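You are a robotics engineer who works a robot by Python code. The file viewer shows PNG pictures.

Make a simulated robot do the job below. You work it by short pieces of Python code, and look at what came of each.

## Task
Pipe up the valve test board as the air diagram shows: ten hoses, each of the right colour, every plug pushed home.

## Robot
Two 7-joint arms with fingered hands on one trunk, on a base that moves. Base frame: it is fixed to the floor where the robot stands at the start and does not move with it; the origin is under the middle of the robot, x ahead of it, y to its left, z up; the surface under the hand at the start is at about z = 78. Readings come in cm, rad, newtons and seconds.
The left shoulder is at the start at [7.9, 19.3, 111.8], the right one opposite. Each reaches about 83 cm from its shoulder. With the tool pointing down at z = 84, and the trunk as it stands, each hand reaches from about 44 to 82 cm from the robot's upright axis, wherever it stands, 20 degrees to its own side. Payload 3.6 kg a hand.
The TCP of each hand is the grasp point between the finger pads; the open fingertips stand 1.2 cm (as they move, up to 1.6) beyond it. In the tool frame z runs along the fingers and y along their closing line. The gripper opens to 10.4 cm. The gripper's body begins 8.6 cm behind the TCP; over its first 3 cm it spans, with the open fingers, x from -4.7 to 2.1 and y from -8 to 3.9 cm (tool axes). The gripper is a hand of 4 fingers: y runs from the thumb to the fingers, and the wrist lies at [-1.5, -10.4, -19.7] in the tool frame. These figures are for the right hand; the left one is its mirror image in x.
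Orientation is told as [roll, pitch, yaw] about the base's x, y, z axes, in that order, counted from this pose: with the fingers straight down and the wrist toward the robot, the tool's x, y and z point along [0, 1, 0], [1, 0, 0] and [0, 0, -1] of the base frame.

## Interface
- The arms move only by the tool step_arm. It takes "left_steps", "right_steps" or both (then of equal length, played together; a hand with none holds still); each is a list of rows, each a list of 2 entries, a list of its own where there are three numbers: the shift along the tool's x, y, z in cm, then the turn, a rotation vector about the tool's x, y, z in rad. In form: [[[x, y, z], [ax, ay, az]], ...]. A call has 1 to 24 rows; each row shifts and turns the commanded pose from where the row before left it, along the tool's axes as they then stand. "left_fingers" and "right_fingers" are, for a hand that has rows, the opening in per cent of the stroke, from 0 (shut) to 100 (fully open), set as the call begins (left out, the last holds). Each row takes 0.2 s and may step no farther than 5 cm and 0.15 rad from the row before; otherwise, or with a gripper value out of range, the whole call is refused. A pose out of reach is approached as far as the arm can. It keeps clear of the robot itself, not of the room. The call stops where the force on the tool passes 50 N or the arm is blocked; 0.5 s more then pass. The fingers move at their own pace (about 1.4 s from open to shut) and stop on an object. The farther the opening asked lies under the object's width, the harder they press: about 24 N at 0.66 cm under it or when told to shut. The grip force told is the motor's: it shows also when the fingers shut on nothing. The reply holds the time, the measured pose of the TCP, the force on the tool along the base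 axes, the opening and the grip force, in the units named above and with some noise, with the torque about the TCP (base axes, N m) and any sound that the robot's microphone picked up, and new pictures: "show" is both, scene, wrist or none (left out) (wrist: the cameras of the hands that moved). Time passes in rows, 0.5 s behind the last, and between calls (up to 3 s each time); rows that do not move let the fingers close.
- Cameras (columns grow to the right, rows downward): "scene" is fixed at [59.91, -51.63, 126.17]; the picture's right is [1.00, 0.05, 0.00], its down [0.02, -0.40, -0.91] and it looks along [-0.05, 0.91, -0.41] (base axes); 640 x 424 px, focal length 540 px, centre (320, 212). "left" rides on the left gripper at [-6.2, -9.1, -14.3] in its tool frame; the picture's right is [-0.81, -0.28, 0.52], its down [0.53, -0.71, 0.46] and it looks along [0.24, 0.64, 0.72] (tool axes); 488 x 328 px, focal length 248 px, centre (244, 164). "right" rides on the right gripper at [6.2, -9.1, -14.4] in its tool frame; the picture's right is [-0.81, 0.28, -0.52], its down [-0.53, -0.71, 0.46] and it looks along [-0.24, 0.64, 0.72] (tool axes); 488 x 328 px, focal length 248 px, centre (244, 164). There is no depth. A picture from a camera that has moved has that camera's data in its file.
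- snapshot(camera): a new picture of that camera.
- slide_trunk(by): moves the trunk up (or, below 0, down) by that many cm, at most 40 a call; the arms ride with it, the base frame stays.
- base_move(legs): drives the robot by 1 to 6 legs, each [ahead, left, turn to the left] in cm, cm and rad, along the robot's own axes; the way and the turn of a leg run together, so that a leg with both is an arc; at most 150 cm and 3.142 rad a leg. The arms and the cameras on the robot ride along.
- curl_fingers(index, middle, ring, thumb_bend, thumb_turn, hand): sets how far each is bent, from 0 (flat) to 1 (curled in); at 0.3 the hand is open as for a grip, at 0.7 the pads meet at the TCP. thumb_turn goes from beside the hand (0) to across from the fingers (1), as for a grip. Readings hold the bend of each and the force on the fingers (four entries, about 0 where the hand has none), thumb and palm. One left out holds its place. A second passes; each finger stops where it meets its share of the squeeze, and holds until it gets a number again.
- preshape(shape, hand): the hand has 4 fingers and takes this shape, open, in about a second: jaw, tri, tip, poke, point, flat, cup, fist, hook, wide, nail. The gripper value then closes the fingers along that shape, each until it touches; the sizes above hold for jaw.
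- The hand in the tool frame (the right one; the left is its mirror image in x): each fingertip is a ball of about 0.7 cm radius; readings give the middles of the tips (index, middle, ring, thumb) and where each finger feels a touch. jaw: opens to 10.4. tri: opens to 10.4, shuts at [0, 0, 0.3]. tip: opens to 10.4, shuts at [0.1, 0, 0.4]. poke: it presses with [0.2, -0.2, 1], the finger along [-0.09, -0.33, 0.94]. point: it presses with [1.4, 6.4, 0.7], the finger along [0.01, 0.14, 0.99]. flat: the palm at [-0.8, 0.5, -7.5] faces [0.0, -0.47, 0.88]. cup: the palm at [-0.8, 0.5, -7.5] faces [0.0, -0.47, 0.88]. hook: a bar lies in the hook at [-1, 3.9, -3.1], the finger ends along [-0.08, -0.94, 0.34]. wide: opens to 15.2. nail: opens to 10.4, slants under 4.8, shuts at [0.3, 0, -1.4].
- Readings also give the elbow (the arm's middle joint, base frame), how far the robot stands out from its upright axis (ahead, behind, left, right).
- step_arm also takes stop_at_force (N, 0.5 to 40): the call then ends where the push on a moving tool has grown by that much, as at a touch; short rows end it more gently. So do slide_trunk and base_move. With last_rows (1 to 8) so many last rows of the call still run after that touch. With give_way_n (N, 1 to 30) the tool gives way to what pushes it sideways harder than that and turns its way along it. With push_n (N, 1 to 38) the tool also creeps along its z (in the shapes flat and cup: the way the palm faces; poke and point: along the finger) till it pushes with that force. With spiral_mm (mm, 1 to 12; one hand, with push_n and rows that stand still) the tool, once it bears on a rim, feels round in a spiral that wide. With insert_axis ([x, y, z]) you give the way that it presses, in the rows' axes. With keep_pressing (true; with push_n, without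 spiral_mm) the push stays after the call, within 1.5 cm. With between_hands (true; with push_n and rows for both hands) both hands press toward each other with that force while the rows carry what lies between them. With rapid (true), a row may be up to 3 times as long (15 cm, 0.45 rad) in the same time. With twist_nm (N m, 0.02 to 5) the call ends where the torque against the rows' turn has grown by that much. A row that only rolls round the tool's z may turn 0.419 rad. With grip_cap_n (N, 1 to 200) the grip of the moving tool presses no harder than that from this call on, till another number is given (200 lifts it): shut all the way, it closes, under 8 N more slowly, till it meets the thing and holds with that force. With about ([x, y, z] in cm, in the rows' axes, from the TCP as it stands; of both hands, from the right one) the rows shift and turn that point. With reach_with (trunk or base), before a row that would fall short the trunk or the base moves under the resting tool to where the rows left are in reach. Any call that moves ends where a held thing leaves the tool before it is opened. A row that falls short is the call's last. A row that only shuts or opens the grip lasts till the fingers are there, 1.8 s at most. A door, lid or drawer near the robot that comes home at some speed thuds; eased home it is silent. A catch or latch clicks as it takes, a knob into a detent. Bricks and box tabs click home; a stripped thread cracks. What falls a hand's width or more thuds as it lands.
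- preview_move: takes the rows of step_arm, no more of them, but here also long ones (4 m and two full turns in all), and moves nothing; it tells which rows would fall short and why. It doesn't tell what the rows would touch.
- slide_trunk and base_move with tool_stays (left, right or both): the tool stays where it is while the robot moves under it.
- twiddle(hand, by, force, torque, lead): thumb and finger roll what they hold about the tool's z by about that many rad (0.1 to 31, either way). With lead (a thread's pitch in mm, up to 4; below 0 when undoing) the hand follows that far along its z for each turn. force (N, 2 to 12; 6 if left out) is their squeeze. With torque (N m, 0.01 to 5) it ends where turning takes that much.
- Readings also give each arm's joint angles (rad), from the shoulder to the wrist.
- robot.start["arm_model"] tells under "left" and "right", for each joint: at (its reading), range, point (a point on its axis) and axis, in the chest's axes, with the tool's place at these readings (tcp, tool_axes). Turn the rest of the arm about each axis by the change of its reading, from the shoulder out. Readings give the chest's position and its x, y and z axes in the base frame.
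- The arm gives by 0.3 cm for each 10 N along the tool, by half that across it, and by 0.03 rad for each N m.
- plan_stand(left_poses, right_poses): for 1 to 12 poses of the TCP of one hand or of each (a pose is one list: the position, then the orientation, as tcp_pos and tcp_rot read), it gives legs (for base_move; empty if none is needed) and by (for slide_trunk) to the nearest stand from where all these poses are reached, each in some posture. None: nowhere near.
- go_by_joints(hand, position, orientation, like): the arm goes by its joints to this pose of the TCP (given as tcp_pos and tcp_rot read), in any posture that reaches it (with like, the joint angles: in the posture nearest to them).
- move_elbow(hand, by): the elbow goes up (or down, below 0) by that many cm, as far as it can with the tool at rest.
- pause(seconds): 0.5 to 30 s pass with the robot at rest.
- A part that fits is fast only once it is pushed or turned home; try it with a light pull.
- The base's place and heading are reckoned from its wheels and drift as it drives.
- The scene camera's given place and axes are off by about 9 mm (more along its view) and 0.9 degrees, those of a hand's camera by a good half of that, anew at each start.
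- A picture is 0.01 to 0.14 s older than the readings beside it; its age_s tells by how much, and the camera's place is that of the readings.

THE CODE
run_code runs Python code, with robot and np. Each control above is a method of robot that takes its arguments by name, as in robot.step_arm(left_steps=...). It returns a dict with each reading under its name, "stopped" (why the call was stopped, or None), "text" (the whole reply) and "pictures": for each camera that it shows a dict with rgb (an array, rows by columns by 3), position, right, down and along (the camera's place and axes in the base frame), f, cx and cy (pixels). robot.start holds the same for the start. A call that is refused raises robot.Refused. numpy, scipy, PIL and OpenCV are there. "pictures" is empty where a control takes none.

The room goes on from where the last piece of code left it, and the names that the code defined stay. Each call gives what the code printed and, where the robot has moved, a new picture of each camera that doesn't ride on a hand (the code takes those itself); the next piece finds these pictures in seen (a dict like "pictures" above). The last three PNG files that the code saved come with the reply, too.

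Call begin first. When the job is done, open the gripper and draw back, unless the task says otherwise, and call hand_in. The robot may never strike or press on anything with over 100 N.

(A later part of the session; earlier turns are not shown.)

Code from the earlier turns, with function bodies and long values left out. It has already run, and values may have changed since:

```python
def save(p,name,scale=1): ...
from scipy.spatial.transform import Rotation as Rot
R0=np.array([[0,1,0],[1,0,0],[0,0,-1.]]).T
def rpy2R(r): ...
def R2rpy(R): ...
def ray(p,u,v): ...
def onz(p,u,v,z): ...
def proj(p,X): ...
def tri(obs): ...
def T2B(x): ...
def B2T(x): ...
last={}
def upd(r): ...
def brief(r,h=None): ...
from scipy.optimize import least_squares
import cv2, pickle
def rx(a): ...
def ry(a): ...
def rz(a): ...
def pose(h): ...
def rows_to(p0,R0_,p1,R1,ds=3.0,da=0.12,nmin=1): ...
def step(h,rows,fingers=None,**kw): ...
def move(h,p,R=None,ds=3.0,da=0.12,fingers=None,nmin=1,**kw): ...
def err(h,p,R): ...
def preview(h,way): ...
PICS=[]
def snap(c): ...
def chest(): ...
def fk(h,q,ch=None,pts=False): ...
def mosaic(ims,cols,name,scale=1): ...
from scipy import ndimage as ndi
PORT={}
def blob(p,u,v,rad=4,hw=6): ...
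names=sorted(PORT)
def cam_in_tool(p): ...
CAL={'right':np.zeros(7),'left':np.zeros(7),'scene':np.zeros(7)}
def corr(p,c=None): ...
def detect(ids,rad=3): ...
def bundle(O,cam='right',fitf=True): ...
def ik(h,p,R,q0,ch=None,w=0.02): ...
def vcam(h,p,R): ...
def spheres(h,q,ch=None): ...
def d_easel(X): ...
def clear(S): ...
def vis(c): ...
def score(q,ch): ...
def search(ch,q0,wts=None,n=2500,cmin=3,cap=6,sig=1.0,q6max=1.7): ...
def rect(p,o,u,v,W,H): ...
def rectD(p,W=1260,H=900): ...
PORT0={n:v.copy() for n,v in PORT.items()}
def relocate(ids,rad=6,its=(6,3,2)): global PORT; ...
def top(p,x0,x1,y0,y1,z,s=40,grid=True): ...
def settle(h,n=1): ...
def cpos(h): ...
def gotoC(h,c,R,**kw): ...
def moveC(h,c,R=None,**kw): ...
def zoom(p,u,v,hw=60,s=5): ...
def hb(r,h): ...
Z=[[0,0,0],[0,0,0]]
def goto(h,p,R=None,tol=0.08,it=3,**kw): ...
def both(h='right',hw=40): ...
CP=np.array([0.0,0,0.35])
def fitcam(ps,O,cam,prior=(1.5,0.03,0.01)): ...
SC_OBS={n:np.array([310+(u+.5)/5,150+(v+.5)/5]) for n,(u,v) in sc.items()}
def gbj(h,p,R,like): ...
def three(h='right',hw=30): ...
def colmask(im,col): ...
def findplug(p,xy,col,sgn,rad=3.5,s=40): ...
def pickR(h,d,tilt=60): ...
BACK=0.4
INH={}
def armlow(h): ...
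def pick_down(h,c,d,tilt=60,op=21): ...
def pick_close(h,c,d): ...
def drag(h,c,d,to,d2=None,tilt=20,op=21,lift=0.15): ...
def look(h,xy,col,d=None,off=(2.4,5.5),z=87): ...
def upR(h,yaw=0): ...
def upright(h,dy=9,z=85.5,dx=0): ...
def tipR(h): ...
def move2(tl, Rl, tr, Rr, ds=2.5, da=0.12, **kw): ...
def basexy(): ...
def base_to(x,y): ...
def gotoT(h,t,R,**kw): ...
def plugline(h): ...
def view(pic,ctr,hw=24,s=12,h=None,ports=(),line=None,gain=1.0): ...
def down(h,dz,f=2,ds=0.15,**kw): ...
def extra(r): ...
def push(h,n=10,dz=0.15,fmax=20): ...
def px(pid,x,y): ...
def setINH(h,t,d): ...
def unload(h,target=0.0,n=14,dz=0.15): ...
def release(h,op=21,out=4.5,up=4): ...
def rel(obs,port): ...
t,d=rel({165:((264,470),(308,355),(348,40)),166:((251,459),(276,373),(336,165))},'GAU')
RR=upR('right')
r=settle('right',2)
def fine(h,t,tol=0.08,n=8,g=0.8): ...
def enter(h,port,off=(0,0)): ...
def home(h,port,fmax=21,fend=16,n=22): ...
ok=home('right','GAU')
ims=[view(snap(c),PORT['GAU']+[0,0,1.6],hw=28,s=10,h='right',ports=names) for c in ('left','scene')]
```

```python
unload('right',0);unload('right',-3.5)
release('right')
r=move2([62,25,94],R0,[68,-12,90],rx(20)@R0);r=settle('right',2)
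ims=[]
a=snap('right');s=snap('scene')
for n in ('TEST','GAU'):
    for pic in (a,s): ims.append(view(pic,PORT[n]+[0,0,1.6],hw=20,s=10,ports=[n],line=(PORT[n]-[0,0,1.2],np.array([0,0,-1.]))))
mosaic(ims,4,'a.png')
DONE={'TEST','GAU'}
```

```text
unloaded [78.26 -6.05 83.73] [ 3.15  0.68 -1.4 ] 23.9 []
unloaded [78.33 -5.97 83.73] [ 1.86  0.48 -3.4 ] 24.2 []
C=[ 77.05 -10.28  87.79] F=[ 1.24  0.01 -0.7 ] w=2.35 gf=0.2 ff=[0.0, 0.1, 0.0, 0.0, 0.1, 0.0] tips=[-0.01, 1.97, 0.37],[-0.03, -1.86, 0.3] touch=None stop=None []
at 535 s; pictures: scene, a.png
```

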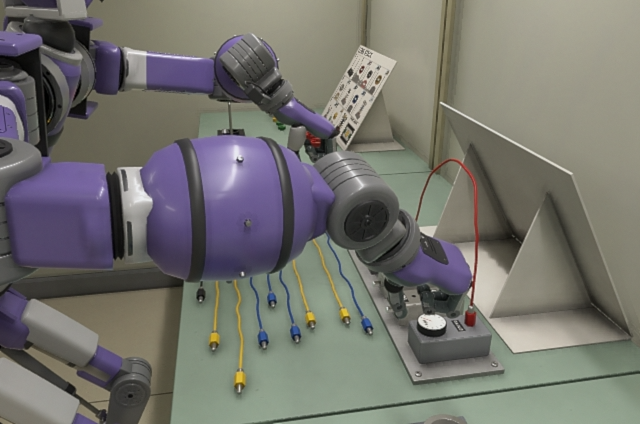

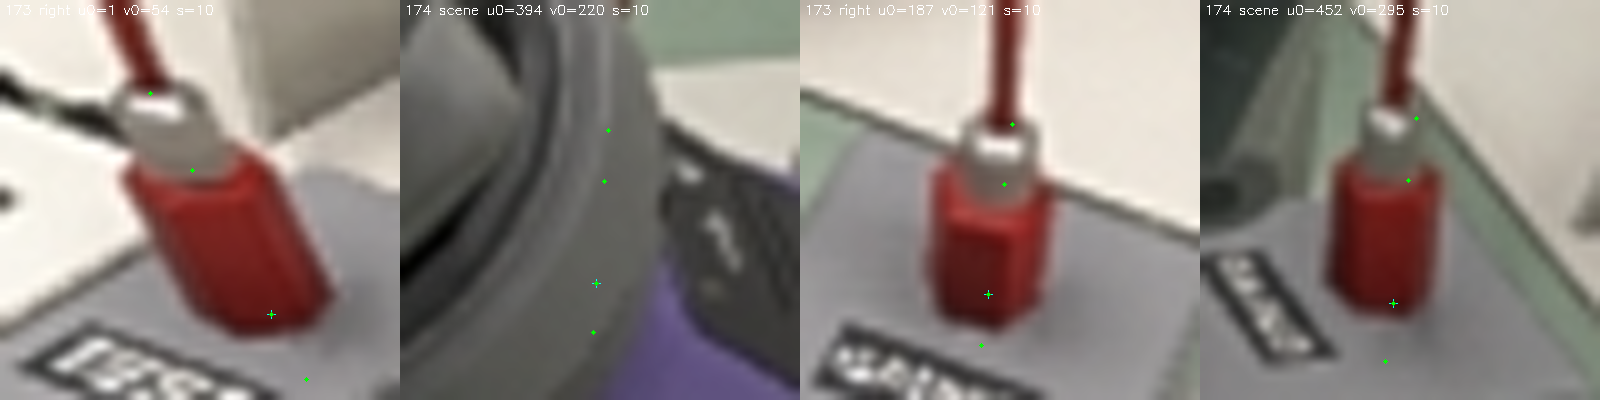

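```python
def chain(pts,rs,n=4):
    o=[]
    for i in range(len(pts)-1):
        for t in np.linspace(0,1,n,endpoint=(i==len(pts)-2)): o.append(np.r_[np.array(pts[i])*(1-t)+np.array(pts[i+1])*t,rs[i]*(1-t)+rs[i+1]*t])
    return o
def handS(h,op=0.0):
    S=chain([(0,1.2+op,.45),(0.2,1.9+op,-1.0),(0.6,2.9+op*.7,-3.0),(1.2,3,-7.5)],[.8,.8,.85,1.1])
    S+=chain([(-.9,-.4,-4.9),(-1,.1,-3.2),(-1.3,2.9,-3.0),(-1,3,-7.5)],[.7,.8,.85,1.1])
    S+=chain([(-2.5,-.7,-5.6),(-2.7,-.3,-3.6),(-3.1,2.5,-3.2),(-3.2,2.6,-7.2)],[.7,.8,.9,1.2])
    S+=chain([(0,-1.2-op,.3),(0.1,-2.2-op,-1.4),(.3,-3.4-op*.5,-4.3),(.2,-3.4,-8)],[.8,.8,1.0,1.7])
    for x in (-2.6,0.3): S+=chain([(x,2,-8.2),(x,-2,-11),(x*.5-.9,-6,-13.5)],[2,2.2,3.2])
    S+=[np.array([-1.5,-8,-16.5,4.5]),np.array([6.2,-9.4,-15,2.0])]
    S=np.array(S)
    if h=='left':S[:,0]*=-1
    return S
def clearP(h,port,yaw,pop,op=0.6,tilt=30):
    sg=1 if h=='right' else -1;R=rz(sg*yaw)@rx(sg*tilt)@R0
    S=handS(h,op);X=(S[:,:3]-CP)@R.T+PORT[port]+[0,0,1.35]
    hard=9;soft=9
    for n in pop:
        if n==port:continue
        dxy=np.linalg.norm(X[:,:2]-PORT[n][:2],axis=1);z=X[:,2]-PORT[n][2]
        for r_,top_ in ((.7,2.0),(.36,3.3)):
            hard=min(hard,(np.hypot(np.maximum(dxy-r_,0),np.maximum(z-top_,0))-S[:,3]).min())
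        soft=min(soft,(np.hypot(np.maximum(dxy-.2,0),np.maximum(z-7,0))-S[:,3]).min())
    return hard,soft
def table(seq,pop=None):
    pop=set(DONE if pop is None else pop);Y=[-110,-90,-75,-60,-45,-30,-15,0,15,30,45]
    print(' '*10,' '.join(f'{y:9d}' for y in Y))
    for h,p in seq:
        print(f'{h[0]} {p:7s}',' '.join('%4.1f/%4.1f'%clearP(h,p,y,pop) for y in Y));pop.add(p)
table([('left','A4'),('left','A2'),('right','SLO'),('right','A3'),('right','P'),('right','A1'),('left','PUO'),('right','GRO'),('right','GRI'),('left','B4'),('left','B2'),('right','SLI'),('right','B3'),('right','B1'),('left','PUI'),('left','SHI')])
print()
table([('right','P'),('right','A1'),('left','A2'),('right','SLO'),('right','A3'),('left','A4')])
```

```text
-110       -90       -75       -60       -45       -30       -15         0        15        30        45
l A4      -0.4/-0.7  0.2/ 0.3  0.5/ 1.0  1.0/ 1.5  1.4/ 1.9  1.9/ 2.4  2.4/ 2.9  2.7/ 3.2  2.3/ 2.8  1.8/ 2.3  1.3/ 1.8
l A2       2.8/ 2.1  3.4/ 3.2  3.9/ 4.2  4.5/ 4.9  4.9/ 5.4  5.4/ 5.9  5.8/ 6.3  6.2/ 6.7  5.8/ 6.3  5.3/ 5.8  4.9/ 5.4
r SLO      3.1/ 2.3  3.7/ 3.5  4.2/ 4.5  4.8/ 5.2  5.3/ 5.8  5.7/ 6.2  6.1/ 6.6  6.5/ 6.2  6.1/ 5.1  5.6/ 4.1  5.2/ 4.4
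r A3      -0.5/-0.8  0.1/ 0.2 -0.3/-0.7 -0.1/-0.9 -0.5/-0.8 -0.4/-0.5 -0.5/-1.2 -0.5/-0.5 -0.2/-0.3  0.7/ 0.1  0.4/-0.5
r P        4.2/ 4.4  3.5/ 3.4  3.2/ 3.1  2.7/ 2.5  1.6/ 1.3  0.8/-0.3  1.1/-1.2  2.1/-0.5  2.2/ 0.3  2.9/ 1.3  3.1/ 1.2
r A1      -0.5/-0.7  0.1/ 0.2 -0.3/-0.7 -0.1/-0.9 -0.5/-0.8 -0.4/-0.4 -0.5/-1.2 -0.5/-0.6 -0.2/-0.3  0.7/ 0.1  0.4/-0.5
l PUO      3.0/ 2.3  3.6/ 3.4  4.1/ 4.4  4.7/ 5.2  5.2/ 5.7  5.6/ 6.1  6.1/ 6.6  6.5/ 7.0  6.0/ 6.5  5.6/ 6.1  5.1/ 5.6
r GRO      2.7/ 2.0  3.3/ 3.1  3.7/ 3.6  3.2/ 3.0  2.1/ 1.8  1.3/ 0.1  1.5/-0.7  2.5/-0.2  2.7/ 0.3  3.3/ 1.3  3.6/ 1.6
r GRI      3.4/ 3.9  4.0/ 4.5  3.5/ 4.0  3.0/ 3.5  2.6/ 3.1  2.2/ 2.7  1.7/ 2.0  1.3/ 1.2  0.9/ 0.7  0.4/ 0.3  0.0/-0.4
l B4       3.4/ 3.9  3.9/ 4.4  3.5/ 4.0  3.0/ 3.5  2.6/ 2.6  2.1/ 2.0  1.7/ 1.7  1.2/ 1.0  0.3/-0.1 -0.2/-1.2 -0.0/-1.0
l B2       2.8/ 2.1  3.4/ 3.2  3.5/ 4.0  3.0/ 3.5  2.5/ 2.6  2.1/ 2.0  1.7/ 1.7  1.2/ 1.0  0.3/-0.1 -0.2/-1.2 -0.0/-1.1
r SLI      3.4/ 3.9  3.3/ 3.3  3.0/ 2.9  2.5/ 2.3  1.5/ 1.2  0.6/-0.4  1.0/-1.3  1.3/-0.6  0.9/ 0.2  0.4/ 0.3  0.0/-0.4
r B3      -0.5/-0.8  0.0/ 0.1 -0.3/-0.7 -0.2/-0.9 -0.5/-0.8 -0.4/-0.4 -0.5/-0.3 -0.5/-0.4 -0.2/-0.3 -0.2/-1.2 -0.0/-1.0
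r B1       0.6/ 1.0  0.0/ 0.1 -0.3/-0.7 -0.1/-0.9 -0.5/-0.8 -0.4/-0.4 -0.4/-1.2 -0.5/-0.6 -0.2/-0.3 -0.2/-1.1 -0.0/-1.0
l PUI      3.4/ 3.9  3.9/ 4.4  3.4/ 3.9  3.0/ 3.5  2.5/ 3.0  2.1/ 2.6  1.6/ 1.9  1.2/ 1.1  0.8/ 0.6  0.4/ 0.2 -0.1/-0.4
l SHI      2.7/ 2.1  3.4/ 3.2  3.8/ 4.2  4.4/ 4.9  4.9/ 5.4  5.3/ 5.8  5.8/ 6.3  6.2/ 6.7  5.7/ 6.2  5.3/ 5.8  4.9/ 5.3

                -110       -90       -75       -60       -45       -30       -15         0        15        30        45
r P        9.0/ 9.0  9.0/ 9.0  9.0/ 9.0  9.0/ 9.0  9.0/ 9.0  9.0/ 9.0  9.0/ 9.0  9.0/ 9.0  9.0/ 7.7  9.0/ 6.2  9.0/ 6.0
r A1      -0.5/-0.7  0.1/ 0.3  0.5/ 1.0  1.0/ 1.5  1.4/ 1.9  1.9/ 2.4  2.4/ 2.9  2.7/ 3.2  2.3/ 2.8  1.8/ 2.3  1.4/ 1.9
l A2       0.6/ 1.1  0.0/ 0.2 -0.4/-0.7 -0.2/-0.9 -0.6/-0.8 -0.4/-0.4 -0.5/-1.2 -0.5/-0.6 -0.2/-0.3  0.7/ 0.1  0.4/-0.5
r SLO      3.1/ 2.3  3.7/ 3.5  4.2/ 4.5  4.8/ 5.2  5.3/ 5.8  5.7/ 6.2  6.1/ 6.6  6.5/ 6.2  6.1/ 5.1  5.6/ 4.1  5.2/ 4.4
r A3      -0.5/-0.8  0.1/ 0.3  0.4/ 0.9  0.9/ 1.4  1.3/ 1.3  0.8/-0.3  1.1/-1.2  2.1/-0.5  2.1/ 0.3  1.7/ 1.3  1.3/ 1.1
l A4      -0.4/-0.7  0.0/ 0.1 -0.4/-0.7 -0.2/-0.9 -0.6/-0.8 -0.4/-0.4 -0.5/-1.3 -0.5/-0.6 -0.2/-0.3  0.8/ 0.1  0.4/-0.5
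at 535 s; pictures: none, as the robot has not moved
```

```python
r=move2([62,45,94],R0,[62,0,94],R0)
base_to(-8,36)
cR_,dR_,im1=look('right',[41,13],'black')
cL_,dL_,im2=look('left',[41,60],'black')
mosaic([im1,im2],2,'a.png',1.5)
for h,c,d in (('right',cR_,dR_),('left',cL_,dL_)):
    RR=pickR(h,d);print(preview(h,[(np.r_[c,86],RR),(np.r_[c,78.8],RR)]).split('\n')[0])
```

```text
base [-8.7  36.47] 0.07909974460050992 None
right black None None
left black None None
Traceback (most recent call last):
  File "code65", line 8, in <module>
    RR=pickR(h,d);print(preview(h,[(np.r_[c,86],RR),(np.r_[c,78.8],RR)]).split('\n')[0])
  File "code46", line 33, in pickR
    yaw=np.degrees(np.arctan2(d[1],d[0]))-90*sg;yaw=(yaw+180)%360-180
                              ~^^^
TypeError: 'NoneType' object is not subscriptable
at 546 s; pictures: scene, a.png
```

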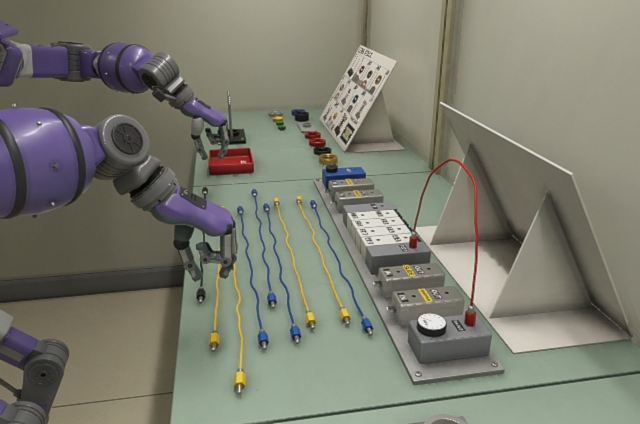

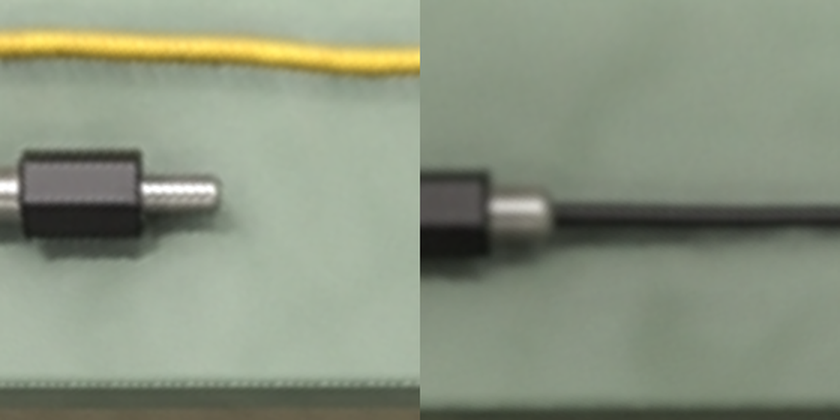

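```python
_cm=colmask
def colmask(im,col):
    if col!='black': return _cm(im,col)
    f=im.astype(float)+1;S=f.sum(2);return ((S<3*140)&(f[...,1]/S<0.336))|(S<3*50)
cR_,dR_,im1=look('right',[41.2,15.1],'black')
cL_,dL_,im2=look('left',[41,63.3],'black')
mosaic([im1,im2],2,'a.png',1.5)
for h,c,d in (('right',cR_,dR_),('left',cL_,dL_)):
    RR=pickR(h,d);print(preview(h,[(np.r_[c,86],RR),(np.r_[c,78.8],RR)]).split('\n')[0])
```

```text
right black [41.06 15.31] [-0. -1.]
left black [40.69 63.29] [-0.01  1.  ]
every row is in reach
every row is in reach
at 552 s; pictures: scene, a.png
```

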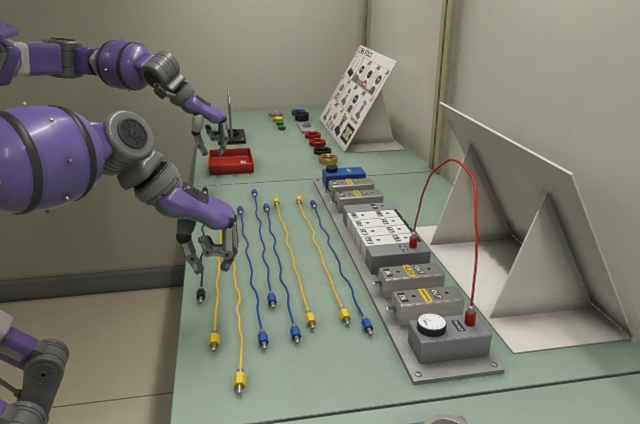

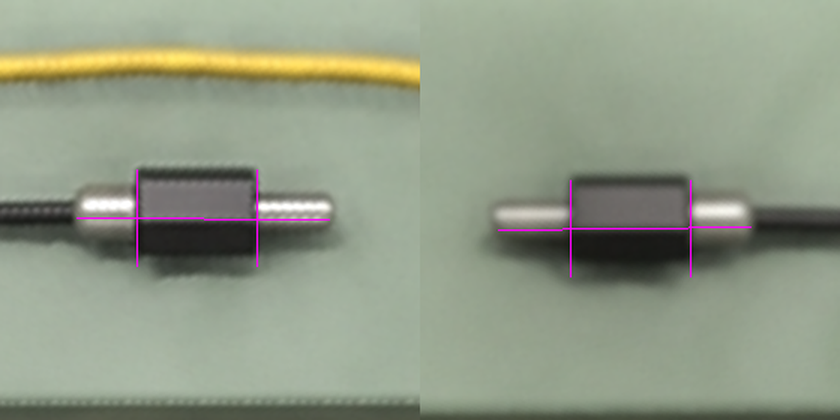

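```python
def pick(h,c,d,tilt=60,zmax=78.87):
    r=pick_down(h,c,d,tilt);g=np.asarray(c)-BACK*np.asarray(d)
    if cpos(h)[2]>zmax: 
        mosaic(both(h),2,'a.png');raise RuntimeError('fingers did not reach the bench')
    for k in range(3):
        e=np.r_[g-cpos(h)[:2],0]
        if abs(e[:2]@d)<0.13 and np.linalg.norm(e)<0.25: break
        p,R=pose(h);r=step(h,rows_to(p,R,p+e,R)+[Z])
    r=pick_close(h,c,d)
    t=r.get(h+'_touch')
    if not t or t[0] is None or t[3] is None or t[0][1]-t[3][1]<1.05:
        mosaic(both(h),2,'a.png');raise RuntimeError('poor grip')
    return both(h)
cR_=cR_+[0.1,0]
ims=pick('right',cR_,dR_)
upright('right',dy=7,dx=3)
r=settle('left');cL_,dL_,im2=findplug(snap('left'),cL_,'black',1);print(cL_,dL_)
ims.append(cv2.resize(im2,(400,400)));mosaic(ims,3,'a.png')
```

```text
arm low 91.86775873319343 [2.124, 0.391, -2.138, 1.95, 0.67, -2.011, 1.278]
STOPPED stopped in row 13 (right hand): the force on the tool changed by as much as was asked; the commanded pose now lies on the row's line, as far along as the tool got
C=[41.19 15.71 78.65] F=[ 1.6  -0.18  1.9 ] w=2.25 gf=0.1 ff=[0.0, 0.0, 0.0, 0.0, 0.5, 0.1] tips=[-0.01, 1.82, 0.42],[-0.03, -1.86, 0.3] touch=[None, None, None, [0.43, -2.13, 1.06]] stop=stopped in row 13 (right hand): the force on the tool changed by as much as was asked; the commanded pose now lies on the row's line, as far along as the tool got []
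target [41.16 15.71]
C=[41.19 15.83 78.76] F=[0.74 0.95 2.8 ] w=0.56 gf=8.1 ff=[7.5, 0.0, 0.1, 0.0, 7.2, 0.1] tips=[0.05, 1.3, 0.43],[0.05, -1.22, 0.32] touch=[[0.09, 0.84, 0.56], None, None, [0.11, -0.7, 0.28]] stop=None []
C=[41.06 15.59 80.21] F=[-0.15  0.24 -0.6 ] w=0.51 gf=8.4 ff=[8.5, 0.0, 0.0, 0.0, 8.1, 0.0] tips=[0.26, 1.13, 0.59],[0.05, -1.22, 0.32] touch=[[0.17, 0.82, 0.53], None, None, [0.09, -0.66, 0.46]] stop=None []
C=[41.08 15.6  80.2 ] F=[-0.21 -0.46 -0.4 ] w=0.0 gf=23.4 ff=[0.0, 0.0, 0.1, 0.0, 0.1, 0.0] tips=[0.08, 0.59, 0.4],[-0.12, -0.62, 0.38] touch=None stop=stopped in row 3 (right hand): the held thing left the tool; the commanded pose is now the measured one []
Traceback (most recent call last):
  File "code67", line 16, in <module>
    ims=pick('right',cR_,dR_)
  File "code67", line 13, in pick
    mosaic(both(h),2,'a.png');raise RuntimeError('poor grip')
                              ^^^^^^^^^^^^^^^^^^^^^^^^^^^^^^^
RuntimeError: poor grip
at 566 s; pictures: scene, a.png
```

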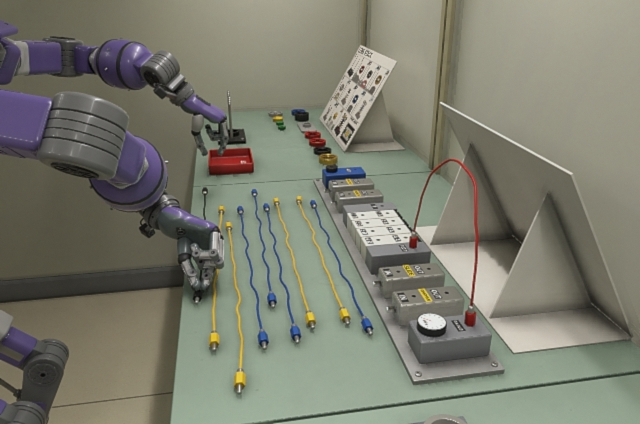

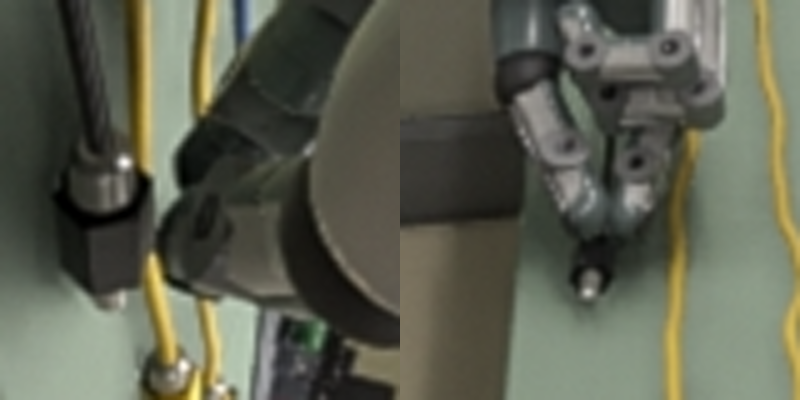

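```python
GCAP=10
def pick_close(h,c,d):
    r=step(h,[Z]*3,0,grip_cap_n=7);hb(r,h)
    p,R=pose(h);dd=np.r_[d,0];cp=cpos(h)
    nn=np.cross(dd,[0,0,1]);cc=np.r_[c,cp[2]-0.15];cc=cc-nn*((cc-cp)@nn)
    INH[h]=(R.T@(cc+2.35*dd-p),R.T@dd)
    r=move(h,p+[0,0,0.9],R,ds=0.3);hb(r,h)
    r=step(h,[Z]*3,0,grip_cap_n=GCAP);hb(r,h)
    return r
INH.pop('right',None)
r=moveC('right',cpos('right')+[0,0,4],ds=1,fingers=21)
cR_,dR_,im1=look('right',[40.6,15.1],'black')
mosaic([im1],1,'b.png',1.5)
ims=pick('right',cR_+[0.1,0],dR_,tilt=63);mosaic(ims,2,'a.png')
```

```text
right black [40.57 15.13] [-0.05 -1.  ]
arm low 91.32039971974285 [2.166, 0.309, -2.222, 1.906, 0.778, -2.014, 1.349]
STOPPED stopped in row 12 (right hand): the force on the tool changed by as much as was asked; the commanded pose now lies on the row's line, as far along as the tool got
C=[40.77 15.65 78.71] F=[0.11 0.9  1.3 ] w=1.99 gf=0.1 ff=[0.0, 0.0, 0.0, 0.0, 0.2, 0.0] tips=[-0.02, 1.87, 0.49],[0.02, -1.88, 0.27] touch=None stop=stopped in row 12 (right hand): the force on the tool changed by as much as was asked; the commanded pose now lies on the row's line, as far along as the tool got []
target [40.69 15.53]
C=[40.76 15.62 78.71] F=[ 0.46 -0.21  1.2 ] w=0.81 gf=3.2 ff=[3.9, 0.0, 0.1, 0.1, 3.4, 0.0] tips=[0.15, 1.07, 0.44],[-0.01, -1.53, 0.32] touch=[[0.04, 0.57, 0.52], None, None, [0.1, -1.03, 0.44]] stop=None []
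C=[40.71 15.63 79.64] F=[ 0.02  0.51 -0.5 ] w=0.82 gf=3.5 ff=[3.2, 0.0, 0.0, 0.0, 3.0, 0.0] tips=[0.15, 1.07, 0.44],[-0.01, -1.53, 0.32] touch=[[0.01, 0.51, 0.33], None, None, [0.19, -0.85, 0.37]] stop=None []
C=[40.71 15.63 79.65] F=[ 0.37 -0.6  -0.2 ] w=0.98 gf=4.6 ff=[4.2, 0.1, 0.0, 0.0, 4.0, 0.1] tips=[0.11, 1.0, 0.38],[-0.01, -1.53, 0.32] touch=[[-0.01, 0.47, 0.33], None, None, [0.06, -1.01, 0.28]] stop=None []
at 586 s; pictures: scene, b.png, a.png
```

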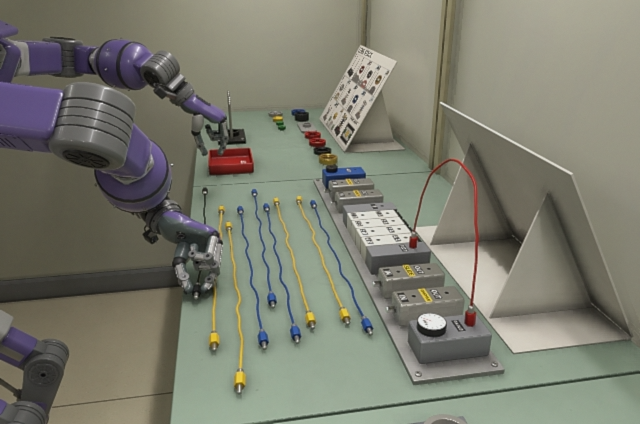

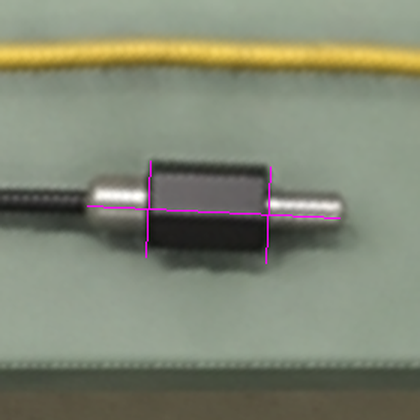

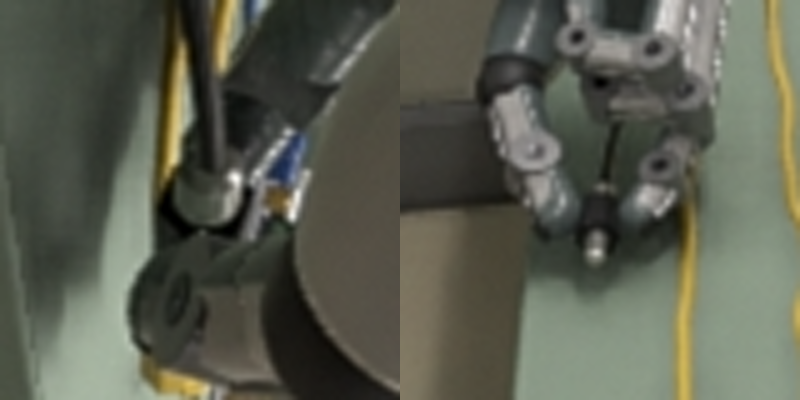

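```python
GCAP=12
r=step('right',[Z]*2,0,grip_cap_n=GCAP)
upright('right',dy=7,dx=3)
r=settle('left');cL_,dL_,im2=findplug(snap('left'),cL_,'black',1);print(cL_,dL_)
ims=[cv2.resize(im2,(400,400))]
if cL_[0]>39.9: ims+=pick('left',cL_+[0.13,0],dL_,tilt=62)
mosaic(ims+both('right')[:1],4,'a.png')
```

```text
C=[43.58 22.49 85.4 ] F=[ 0.09  0.39 -0.2 ] w=0.86 gf=4.7 ff=[4.1, 0.1, 0.1, 0.0, 4.1, 0.0] tips=[0.11, 1.0, 0.38],[-0.01, -1.53, 0.32] touch=[[0.05, 0.57, 0.35], None, None, [0.06, -0.95, 0.48]] stop=None []
[40.66 64.31] [-0.  1.]
Traceback (most recent call last):
  File "code69", line 7, in <module>
    if cL_[0]>39.9: ims+=pick('left',cL_+[0.13,0],dL_,tilt=62)
                         ~~~~^^^^^^^^^^^^^^^^^^^^^^^^^^^^^^^^^
  File "code67", line 3, in pick
    r=pick_down(h,c,d,tilt);g=np.asarray(c)-BACK*np.asarray(d)
  File "code47", line 10, in pick_down
    r=gotoC(h,np.r_[g,84],RR);al=armlow(h);print('arm low',al,last[h+'_joint angles'])
                                 ~~~~~~^^^
  File "code47", line 6, in armlow
    return (S_[:,2]-S_[:,3]).min()
           ~~~~~~~~~~~~~~~~~~~~~^^
ValueError: zero-size array to reduction operation minimum which has no identity
at 595 s; pictures: scene
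```

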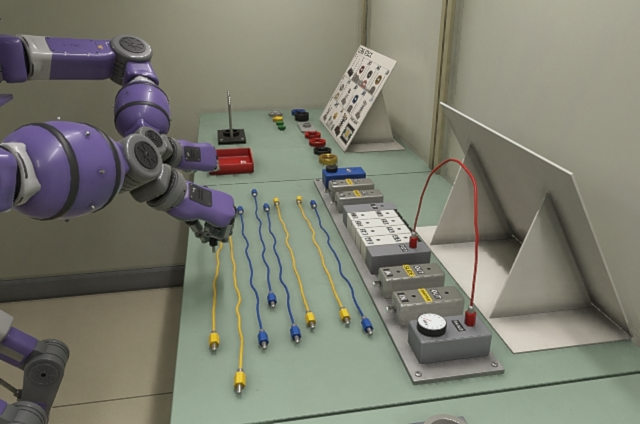

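```python
def armlow(h):
    S_=spheres(h,last[h+'_joint angles'])[13:];S_=S_[S_[:,0]+S_[:,3]>37]
    return (S_[:,2]-S_[:,3]).min() if len(S_) else 999
ims+=pick('left',cL_+[0.13,0],dL_,tilt=62)
mosaic(ims+both('right')[:1],4,'a.png')
```

```text
arm low 999 [2.063, 0.628, -2.096, 2.046, 0.45, -2.018, 1.129]
STOPPED stopped in row 11 (left hand): the force on the tool changed by as much as was asked; the commanded pose now lies on the row's line, as far along as the tool got
C=[40.67 63.9  78.62] F=[-0.73  0.38  1.1 ] w=2.19 gf=0.0 ff=[0.4, 0.1, 0.1, 0.0, 0.9, 0.0] tips=[-0.09, 1.78, 0.5],[0.1, -1.87, 0.29] touch=[[-0.44, 1.76, 0.76], None, None, [-0.37, -2.11, 1.01]] stop=stopped in row 11 (left hand): the force on the tool changed by as much as was asked; the commanded pose now lies on the row's line, as far along as the tool got []
target [40.79 63.91]
C=[40.69 63.9  78.67] F=[0.63 0.47 2.8 ] w=1.08 gf=7.1 ff=[7.2, 0.0, 0.0, 0.0, 6.2, 0.0] tips=[-0.1, 1.09, 0.41],[0.07, -1.31, 0.27] touch=[[-0.03, 0.76, 0.51], None, None, [-0.2, -0.81, 0.41]] stop=None []
C=[40.53 63.92 79.56] F=[-0.56 -0.17  0.4 ] w=0.78 gf=3.0 ff=[2.9, 0.0, 0.0, 0.0, 2.9, 0.1] tips=[-0.03, 1.2, 0.51],[0.07, -1.31, 0.27] touch=[[0.09, 0.67, 0.37], None, None, [-0.2, -0.65, 0.45]] stop=None []
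C=[40.54 63.9  79.58] F=[ 0.53  0.08 -0.6 ] w=0.8 gf=5.4 ff=[5.4, 0.0, 0.0, 0.0, 5.5, 0.0] tips=[-0.15, 1.07, 0.43],[0.07, -1.31, 0.27] touch=[[-0.02, 0.63, 0.38], None, None, [-0.28, -0.86, 0.37]] stop=None []
at 609 s; pictures: scene, a.png
```

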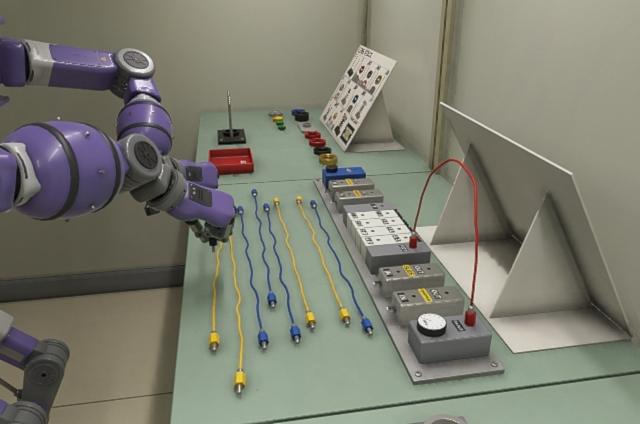

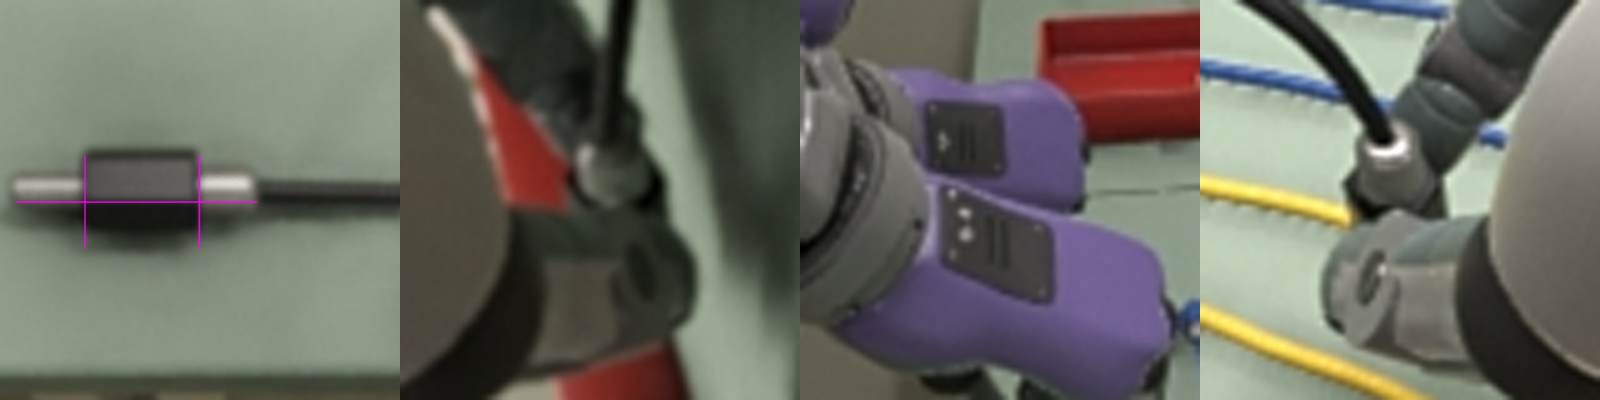

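```python
upright('left',dy=8,z=87,dx=3)
r=move2([44,53,94],upR('left'),[44,24,94],upR('right'))
base_to(12,45)
r=move2([70,65,90],upR('left'),[70,34,90],upR('right'));r=upd(robot.pause(seconds=0.5));hb(r,'left');hb(r,'right')
a=snap('left');b=snap('right')
relocate([a['id'],b['id']],its=(10,5,3))
def marks(p,s=1.8):
    im=cv2.resize(np.asarray(p['rgb']).astype(np.uint8),None,fx=s,fy=s,interpolation=cv2.INTER_CUBIC);q=corr(p)
    for n in names:
        if (PORT[n]-q['position'])@q['along']>2: cv2.drawMarker(im,tuple(np.round(proj(q,PORT[n])*s).astype(int).tolist()),(0,255,255),cv2.MARKER_CROSS,7,1)
    return im
mosaic([marks(a),marks(b)],2,'a.png');print(PORT['AIR'],PORT['P'])
```

```text
C=[43.72 55.91 87.21] F=[ 0.58  0.27 -0.2 ] w=0.81 gf=5.3 ff=[5.8, 0.0, 0.0, 0.0, 5.7, 0.1] tips=[-0.15, 1.07, 0.43],[0.07, -1.31, 0.27] touch=[[-0.05, 0.52, 0.46], None, None, [-0.06, -0.74, 0.37]] stop=None []
base [12.51 45.3 ] 0.6520575397313336 None
C=[70.07 65.17 90.09] F=[ 0.82  0.01 -0.6 ] w=0.65 gf=5.7 ff=[5.9, 0.0, 0.0, 0.1, 5.9, 0.1] tips=[-0.15, 1.07, 0.43],[-0.03, -1.19, 0.23] touch=[[-0.06, 0.63, 0.42], None, None, [-0.28, -0.76, 0.42]] stop=None []
C=[70.05 34.04 89.92] F=[ 0.1  -0.44  0.7 ] w=0.9 gf=5.7 ff=[4.4, 0.1, 0.0, 0.0, 4.3, 0.0] tips=[0.13, 0.87, 0.38],[0.02, -1.36, 0.3] touch=[[-0.01, 0.55, 0.37], None, None, [0.1, -0.84, 0.34]] stop=None []
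shift [-1.6   1.62  0.14] rot [-0.03  0.   -3.19] 5 1.3638545695939719
189 3 [0.28 1.11] [0.69 1.47]
190 2 [ 0.41 -1.21] [0.61 1.18]
[78.67 61.38 82.68] [77.31 37.89 82.73]
at 619 s; pictures: scene, a.png
```

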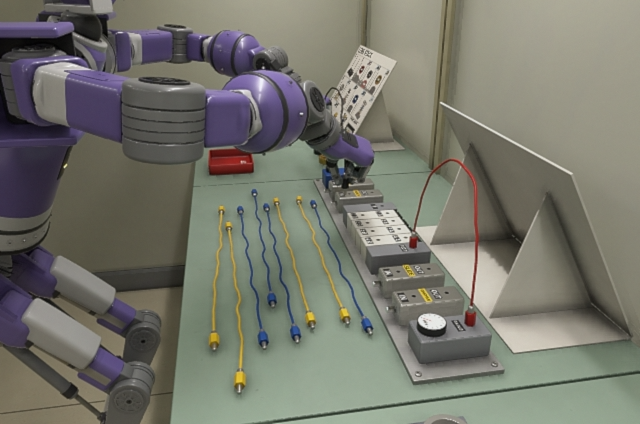

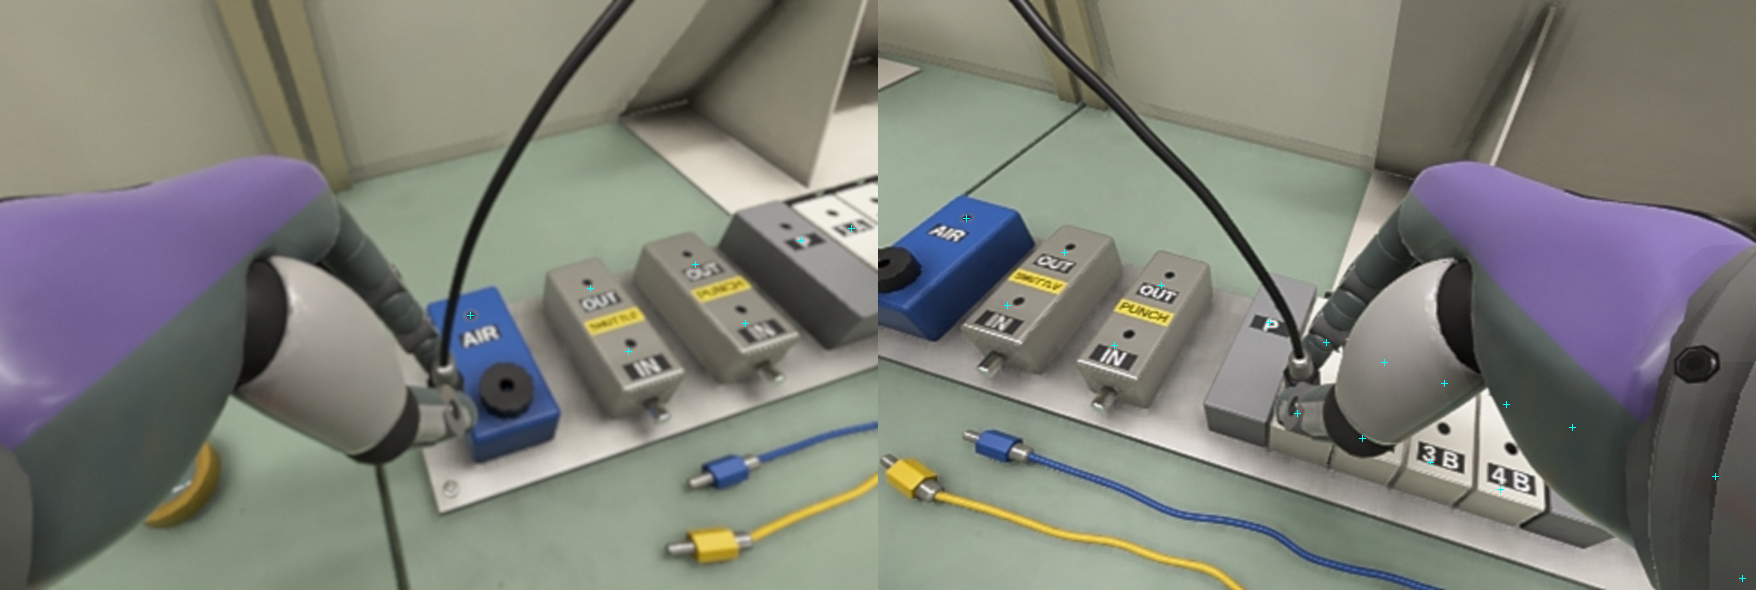

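```python
polyT=np.array([(715,550),(800,365),(890,320),(920,280),(990,268),(1150,315),(1350,350),(1464,405),(1464,984),(1275,984),(1255,900),(1100,800),(1020,660),(860,760),(790,775),(660,740),(650,640)])/3
MT={'right':np.zeros((328,488),np.uint8)};cv2.fillPoly(MT['right'],[polyT.astype(np.int32)],1);MT['left']=MT['right'][:,::-1].copy()
def holes(p):
    g=np.asarray(p['rgb']).astype(float).max(2);gs=ndi.gaussian_filter(g,1.3)-ndi.gaussian_filter(g,3.5)
    m=(gs==ndi.minimum_filter(gs,7))&(gs<-7)&(MT[p['cam']]==0);out=[]
    for v,u in zip(*np.nonzero(m)):
        b=blob(p,u+.5,v+.5,1)
        if b is not None: out.append(b)
    return np.array(out).reshape(-1,2)
WT=np.zeros(4)
C0=np.mean([PORT0[n] for n in names],0)
def setW(x):
    global WT;WT=np.array(x)
    for n in names: PORT[n]=rz(x[3])@(PORT0[n]-C0)+C0+x[:3]
def relocate(ids,rng_=2.4):
    free=[n for n in names if n not in DONE];X0=np.array([PORT0[n] for n in free])-C0
    Q=[corr(PICS[i]) for i in ids];H=[holes(PICS[i]) for i in ids]
    W=[np.array([onz(q,u,v,C0[2])[:2] for u,v in h]).reshape(-1,2) for q,h in zip(Q,H)];Wa=np.vstack(W);best=(-1,None)
    from scipy.spatial import cKDTree
    tr=[cKDTree(w) for w in W if len(w)]
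    gx,gy=np.meshgrid(np.arange(-rng_,rng_+.01,.12)+WT[0],np.arange(-rng_,rng_+.01,.12)+WT[1]);g=np.c_[gx.ravel(),gy.ravel()]
    for a in WT[3]+np.arange(-2,2.01,.4):
        Xr=(X0@rz(a).T+C0)[:,:2];pts=(g[:,None]+Xr[None]).reshape(-1,2)
        sc=sum(np.exp(-(t.query(pts,distance_upper_bound=1)[0]/.25)**2).reshape(len(g),-1).sum(1) for t in tr)
        k=np.argmax(sc)
        if sc[k]>best[0]: best=(sc[k],np.r_[g[k],0,a])
    x=best[1];M=[]
    Xw=X0@rz(x[3]).T+C0+x[:3]
    for j,(w,h) in enumerate(zip(W,H)):
        for i in range(len(free)):
            if len(w):
                dd=np.linalg.norm(w-Xw[i,:2],axis=1)
                if dd.min()<0.45: M.append((j,i,h[np.argmin(dd)]))
    f=lambda x:np.r_[np.ravel([proj(Q[j],rz(x[3])@X0[i]+C0+x[:3])-uv for j,i,uv in M]),x[2]*8]
    s=least_squares(f,x,loss='soft_l1',f_scale=.6);setW(s.x)
    print('world shift',s.x,'score',round(best[0],1),len(M),'rms',np.sqrt((s.fun[:-1]**2).mean()).round(2))
relocate([a['id'],b['id']])
mosaic([marks(a,1.3),marks(b,1.3)],2,'a.png');print(PORT['AIR'],PORT['P'])
```

```text
world shift [ 0.51  1.43 -0.02  0.55] score 12.2 13 rms 0.3
[78.63 61.29 82.71] [78.74 37.75 82.74]
at 619 s; pictures: a.png
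```

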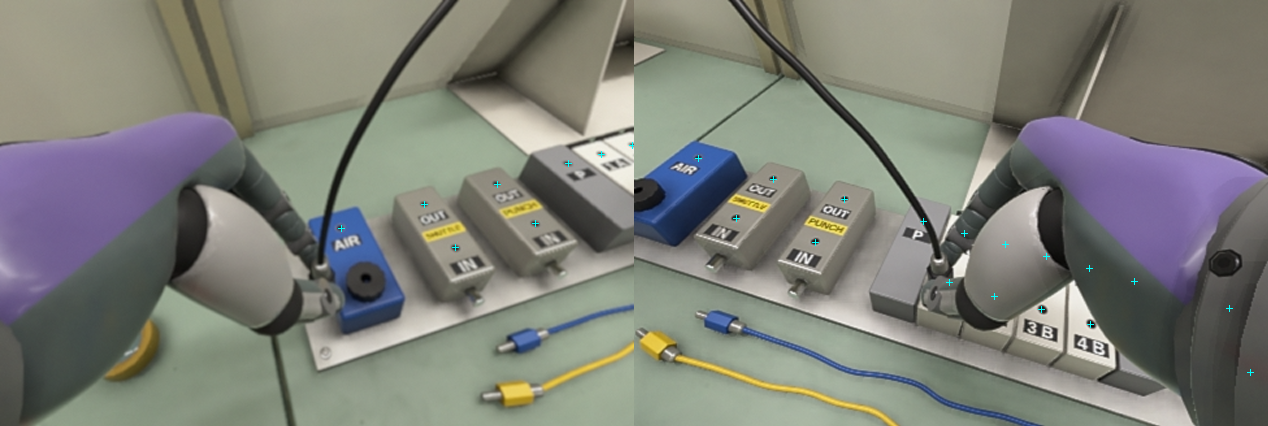

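```python
def rescene():
    s=snap('scene');f0=CAL['scene'][6]
    def f(c):
        q=corr(s,np.r_[c,f0]);return np.ravel([proj(q,PORT[n])-v for n,v in SC_OBS.items()])
    CAL['scene'][:6]=least_squares(f,CAL['scene'][:6]).x
rescene()
def other(h): return 'left' if h=='right' else 'right'
def obsR(o,yaw,extra_tilt=0):
    sg=1 if o=='right' else -1
    base=upR(o) if o in INH else rx(30*sg)@R0
    return rz(sg*yaw)@rx(sg*extra_tilt)@base
def observe(h,port,spots,ctr=None,scene=True,hw=26,s=10,name='a.png'):
    o=other(h);sg=1 if o=='right' else -1;P_=PORT[port];ims=[]
    ctr=(plugline(h)[0]+P_)/2+[0,0,1.7] if ctr is None else ctr
    for dx,dy,z,yaw,tl in spots:
        r=moveC(o,[P_[0]+dx,P_[1]-sg*dy,z],obsR(o,yaw,tl),ds=2);r=settle(o,2)
        ims.append(view(snap(o),ctr,hw,s,h=h,ports=[n for n in names if n not in DONE]))
    if scene: ims.append(view(snap('scene'),ctr,hw//2+2,int(round(s*hw/(hw//2+2))),h=h,ports=[n for n in names if n not in DONE]))
    ims=[cv2.copyMakeBorder(i[:2*hw*s,:2*hw*s],0,max(0,2*hw*s-i.shape[0]),0,max(0,2*hw*s-i.shape[1]),cv2.BORDER_CONSTANT) for i in ims]
    mosaic(ims,len(ims),name);print('tile',2*hw*s,'pred',plugline(h)[0]-P_);return ims
RL=upR('left',-10)
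r=moveC('left',PORT['AIR']+[0,1,7],RL)
r=gotoT('left',PORT['AIR']+[0,0,1.4],RL,tol=.15);hb(r,'left')
ims=observe('left','AIR',[(-3,13,89,15,0),(-14,10,88,-20,10)])
```

```text
C=[78.68 61.43 86.88] F=[ 0.05 -0.22 -0.2 ] w=0.78 gf=5.2 ff=[5.7, 0.0, 0.0, 0.0, 5.7, 0.1] tips=[-0.15, 1.07, 0.43],[-0.04, -1.28, 0.27] touch=[[0.01, 0.58, 0.4], None, None, [-0.14, -0.69, 0.42]] stop=None []
tile 520 pred [ 0.07 -0.08  1.37]
at 628 s; pictures: scene, a.png
```

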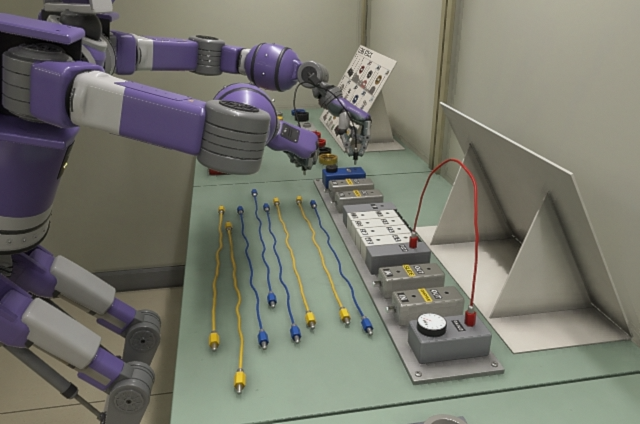

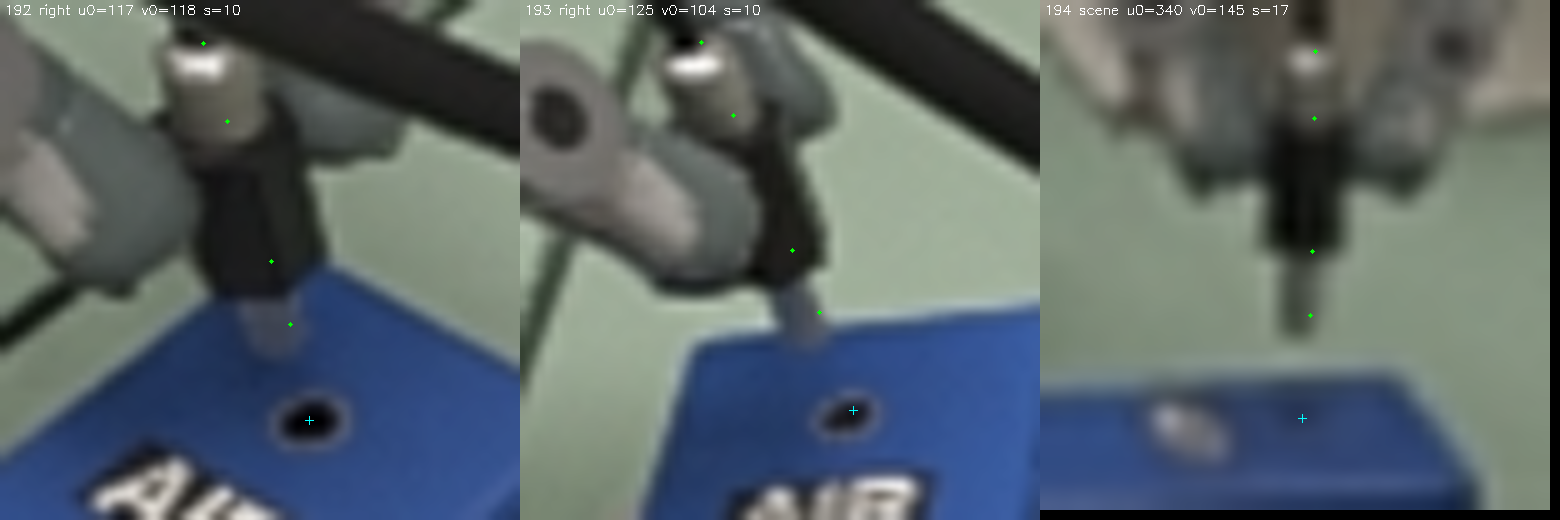

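```python
def relm(obs,port,tile=520):
    return rel({pid:[None if c is None else (c[0]%tile,c[1]) for c in v] for pid,v in obs.items()},port)
def straighten(h):
    p,R=pose(h);d=R@INH[h][1];v=np.cross(d,[0,0,-1]);n=np.linalg.norm(v)
    return Rot.from_rotvec(v*np.arcsin(min(1,n))/max(n,1e-9)).as_matrix()@R
def insert(h,port,quiet=True):
    R=straighten(h);r=gotoT(h,PORT[port]+[0,0,0.9],R,tol=.15,it=1)
    dep=enter(h,port)
    if dep>-0.15:
        print('NOT IN',dep);return False
    r=step(h,[Z]*2,0,grip_cap_n=200)
    ok=home(h,port)
    if ok:
        unload(h,0);unload(h,-3.5)
        if tipR(h)[2]-PORT[port][2]>-0.9: print('CAME BACK UP');return False
        DONE.add(port)
    return ok
t,d=relm({192:((310,421),(275,333),(195,50)),193:((845,416),(805,325),(688,48)),194:((1302,419),(1296,322),(1308,55))},'AIR')
setINH('left',t,d)
ok=insert('left','AIR');print(ok)
mosaic([view(snap(c),PORT['AIR']+[0,0,1.6],hw=20,s=10,line=(PORT['AIR']-[0,0,1.2],np.array([0,0,-1.]))) for c in ('right','scene')],2,'a.png')
```

```text
tip-port [-0.1  -0.03  1.55] [array([0.1, 0.1]), array([0. , 0.4]), array([ 0.1, -0.2])] dir [-0.02  0.01 -1.  ]
INH left (array([ 1.2 , -0.17,  2.88]), array([ 0.47, -0.02,  0.88]))
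fine 1 [0.04 0.01 0.09]
fine 1 [ 0.08 -0.02  0.1 ]
C=[78.73 61.26 85.18] F=[-1.1   0.98 -0.7 ] w=0.81 gf=6.4 ff=[6.0, 0.0, 0.1, 0.0, 6.3, 0.0] tips=[-0.15, 1.07, 0.43],[-0.04, -1.28, 0.27] touch=[[0.01, 0.61, 0.36], None, None, [-0.06, -0.71, 0.4]] stop=stopped in row 7 (left hand): the force on the tool changed by as much as was asked; the commanded pose now lies on the row's line, as far along as the tool got []
tip [-0.03 -0.11 -0.34]
0 tip [-0.06 -0.05 -0.42] F [-0.88  0.21  1.7 ] gf 10.6 [10.1, 0.0, 0.0, 0.1, 10.9] 
1 tip [ 0.08 -0.13 -0.54] F [-0.81  0.91  3.3 ] gf 23.9 [22.2, 0.0, 0.1, 0.0, 23.6] 
2 tip [ 0.15 -0.07 -0.63] F [-0.61  0.04  5.5 ] gf 24.3 [23.5, 0.0, 0.1, 0.0, 24.8] 
3 tip [ 0.14 -0.14 -0.79] F [-1.02  0.04  4.2 ] gf 24.4 [23.3, 0.0, 0.1, 0.0, 24.8] 
4 tip [ 0.14 -0.14 -0.82] F [-1.6   0.18  6.7 ] gf 24.1 [23.4, 0.0, 0.0, 0.0, 25.4] 
5 tip [ 0.03 -0.02 -0.88] F [-0.83  0.82  7.4 ] gf 23.9 [24.2, 0.0, 0.0, 0.0, 25.5] 
6 tip [ 0.16 -0.16 -0.79] F [-1.05  0.77  8.3 ] gf 23.8 [24.8, 0.0, 0.0, 0.1, 27.0] 
7 tip [ 0.06 -0.09 -0.96] F [-2.19  1.14 10.9 ] gf 23.5 [24.6, 0.0, 0.0, 0.0, 28.1] 
8 tip [-0.02 -0.11 -1.  ] F [-2.03  2.24 13.4 ] gf 24.5 [24.7, 0.0, 0.1, 0.0, 28.3] 
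9 tip [ 0.04 -0.06 -1.12] F [-1.95  1.29 13.  ] gf 23.9 [24.8, 0.0, 0.1, 0.0, 27.9] 
10 tip [-0.04  0.01 -1.51] F [-1.52  1.39  9.9 ] gf 24.2 [25.2, 0.0, 0.0, 0.0, 27.1] ['heard: snap']
11 tip [-0.04  0.03 -1.55] F [-2.39  1.6  13.8 ] gf 24.5 [25.3, 0.0, 0.0, 0.0, 27.8] 
12 tip [-0.04 -0.02 -1.48] F [-1.57 -0.55 14.8 ] gf 24.0 [25.8, 0.1, 0.1, 0.1, 28.2] 
13 tip [-0.06 -0.03 -1.51] F [-1.12  0.47 19.  ] gf 23.5 [26.6, 0.1, 0.0, 0.0, 28.1] 
unloaded [78.57 61.4  84.18] [1.32 1.23 0.2 ] 11.2 []
unloaded [78.45 61.33 84.28] [-0.61  0.04 -4.4 ] 23.8 []
True
at 649 s; pictures: scene, a.png
```

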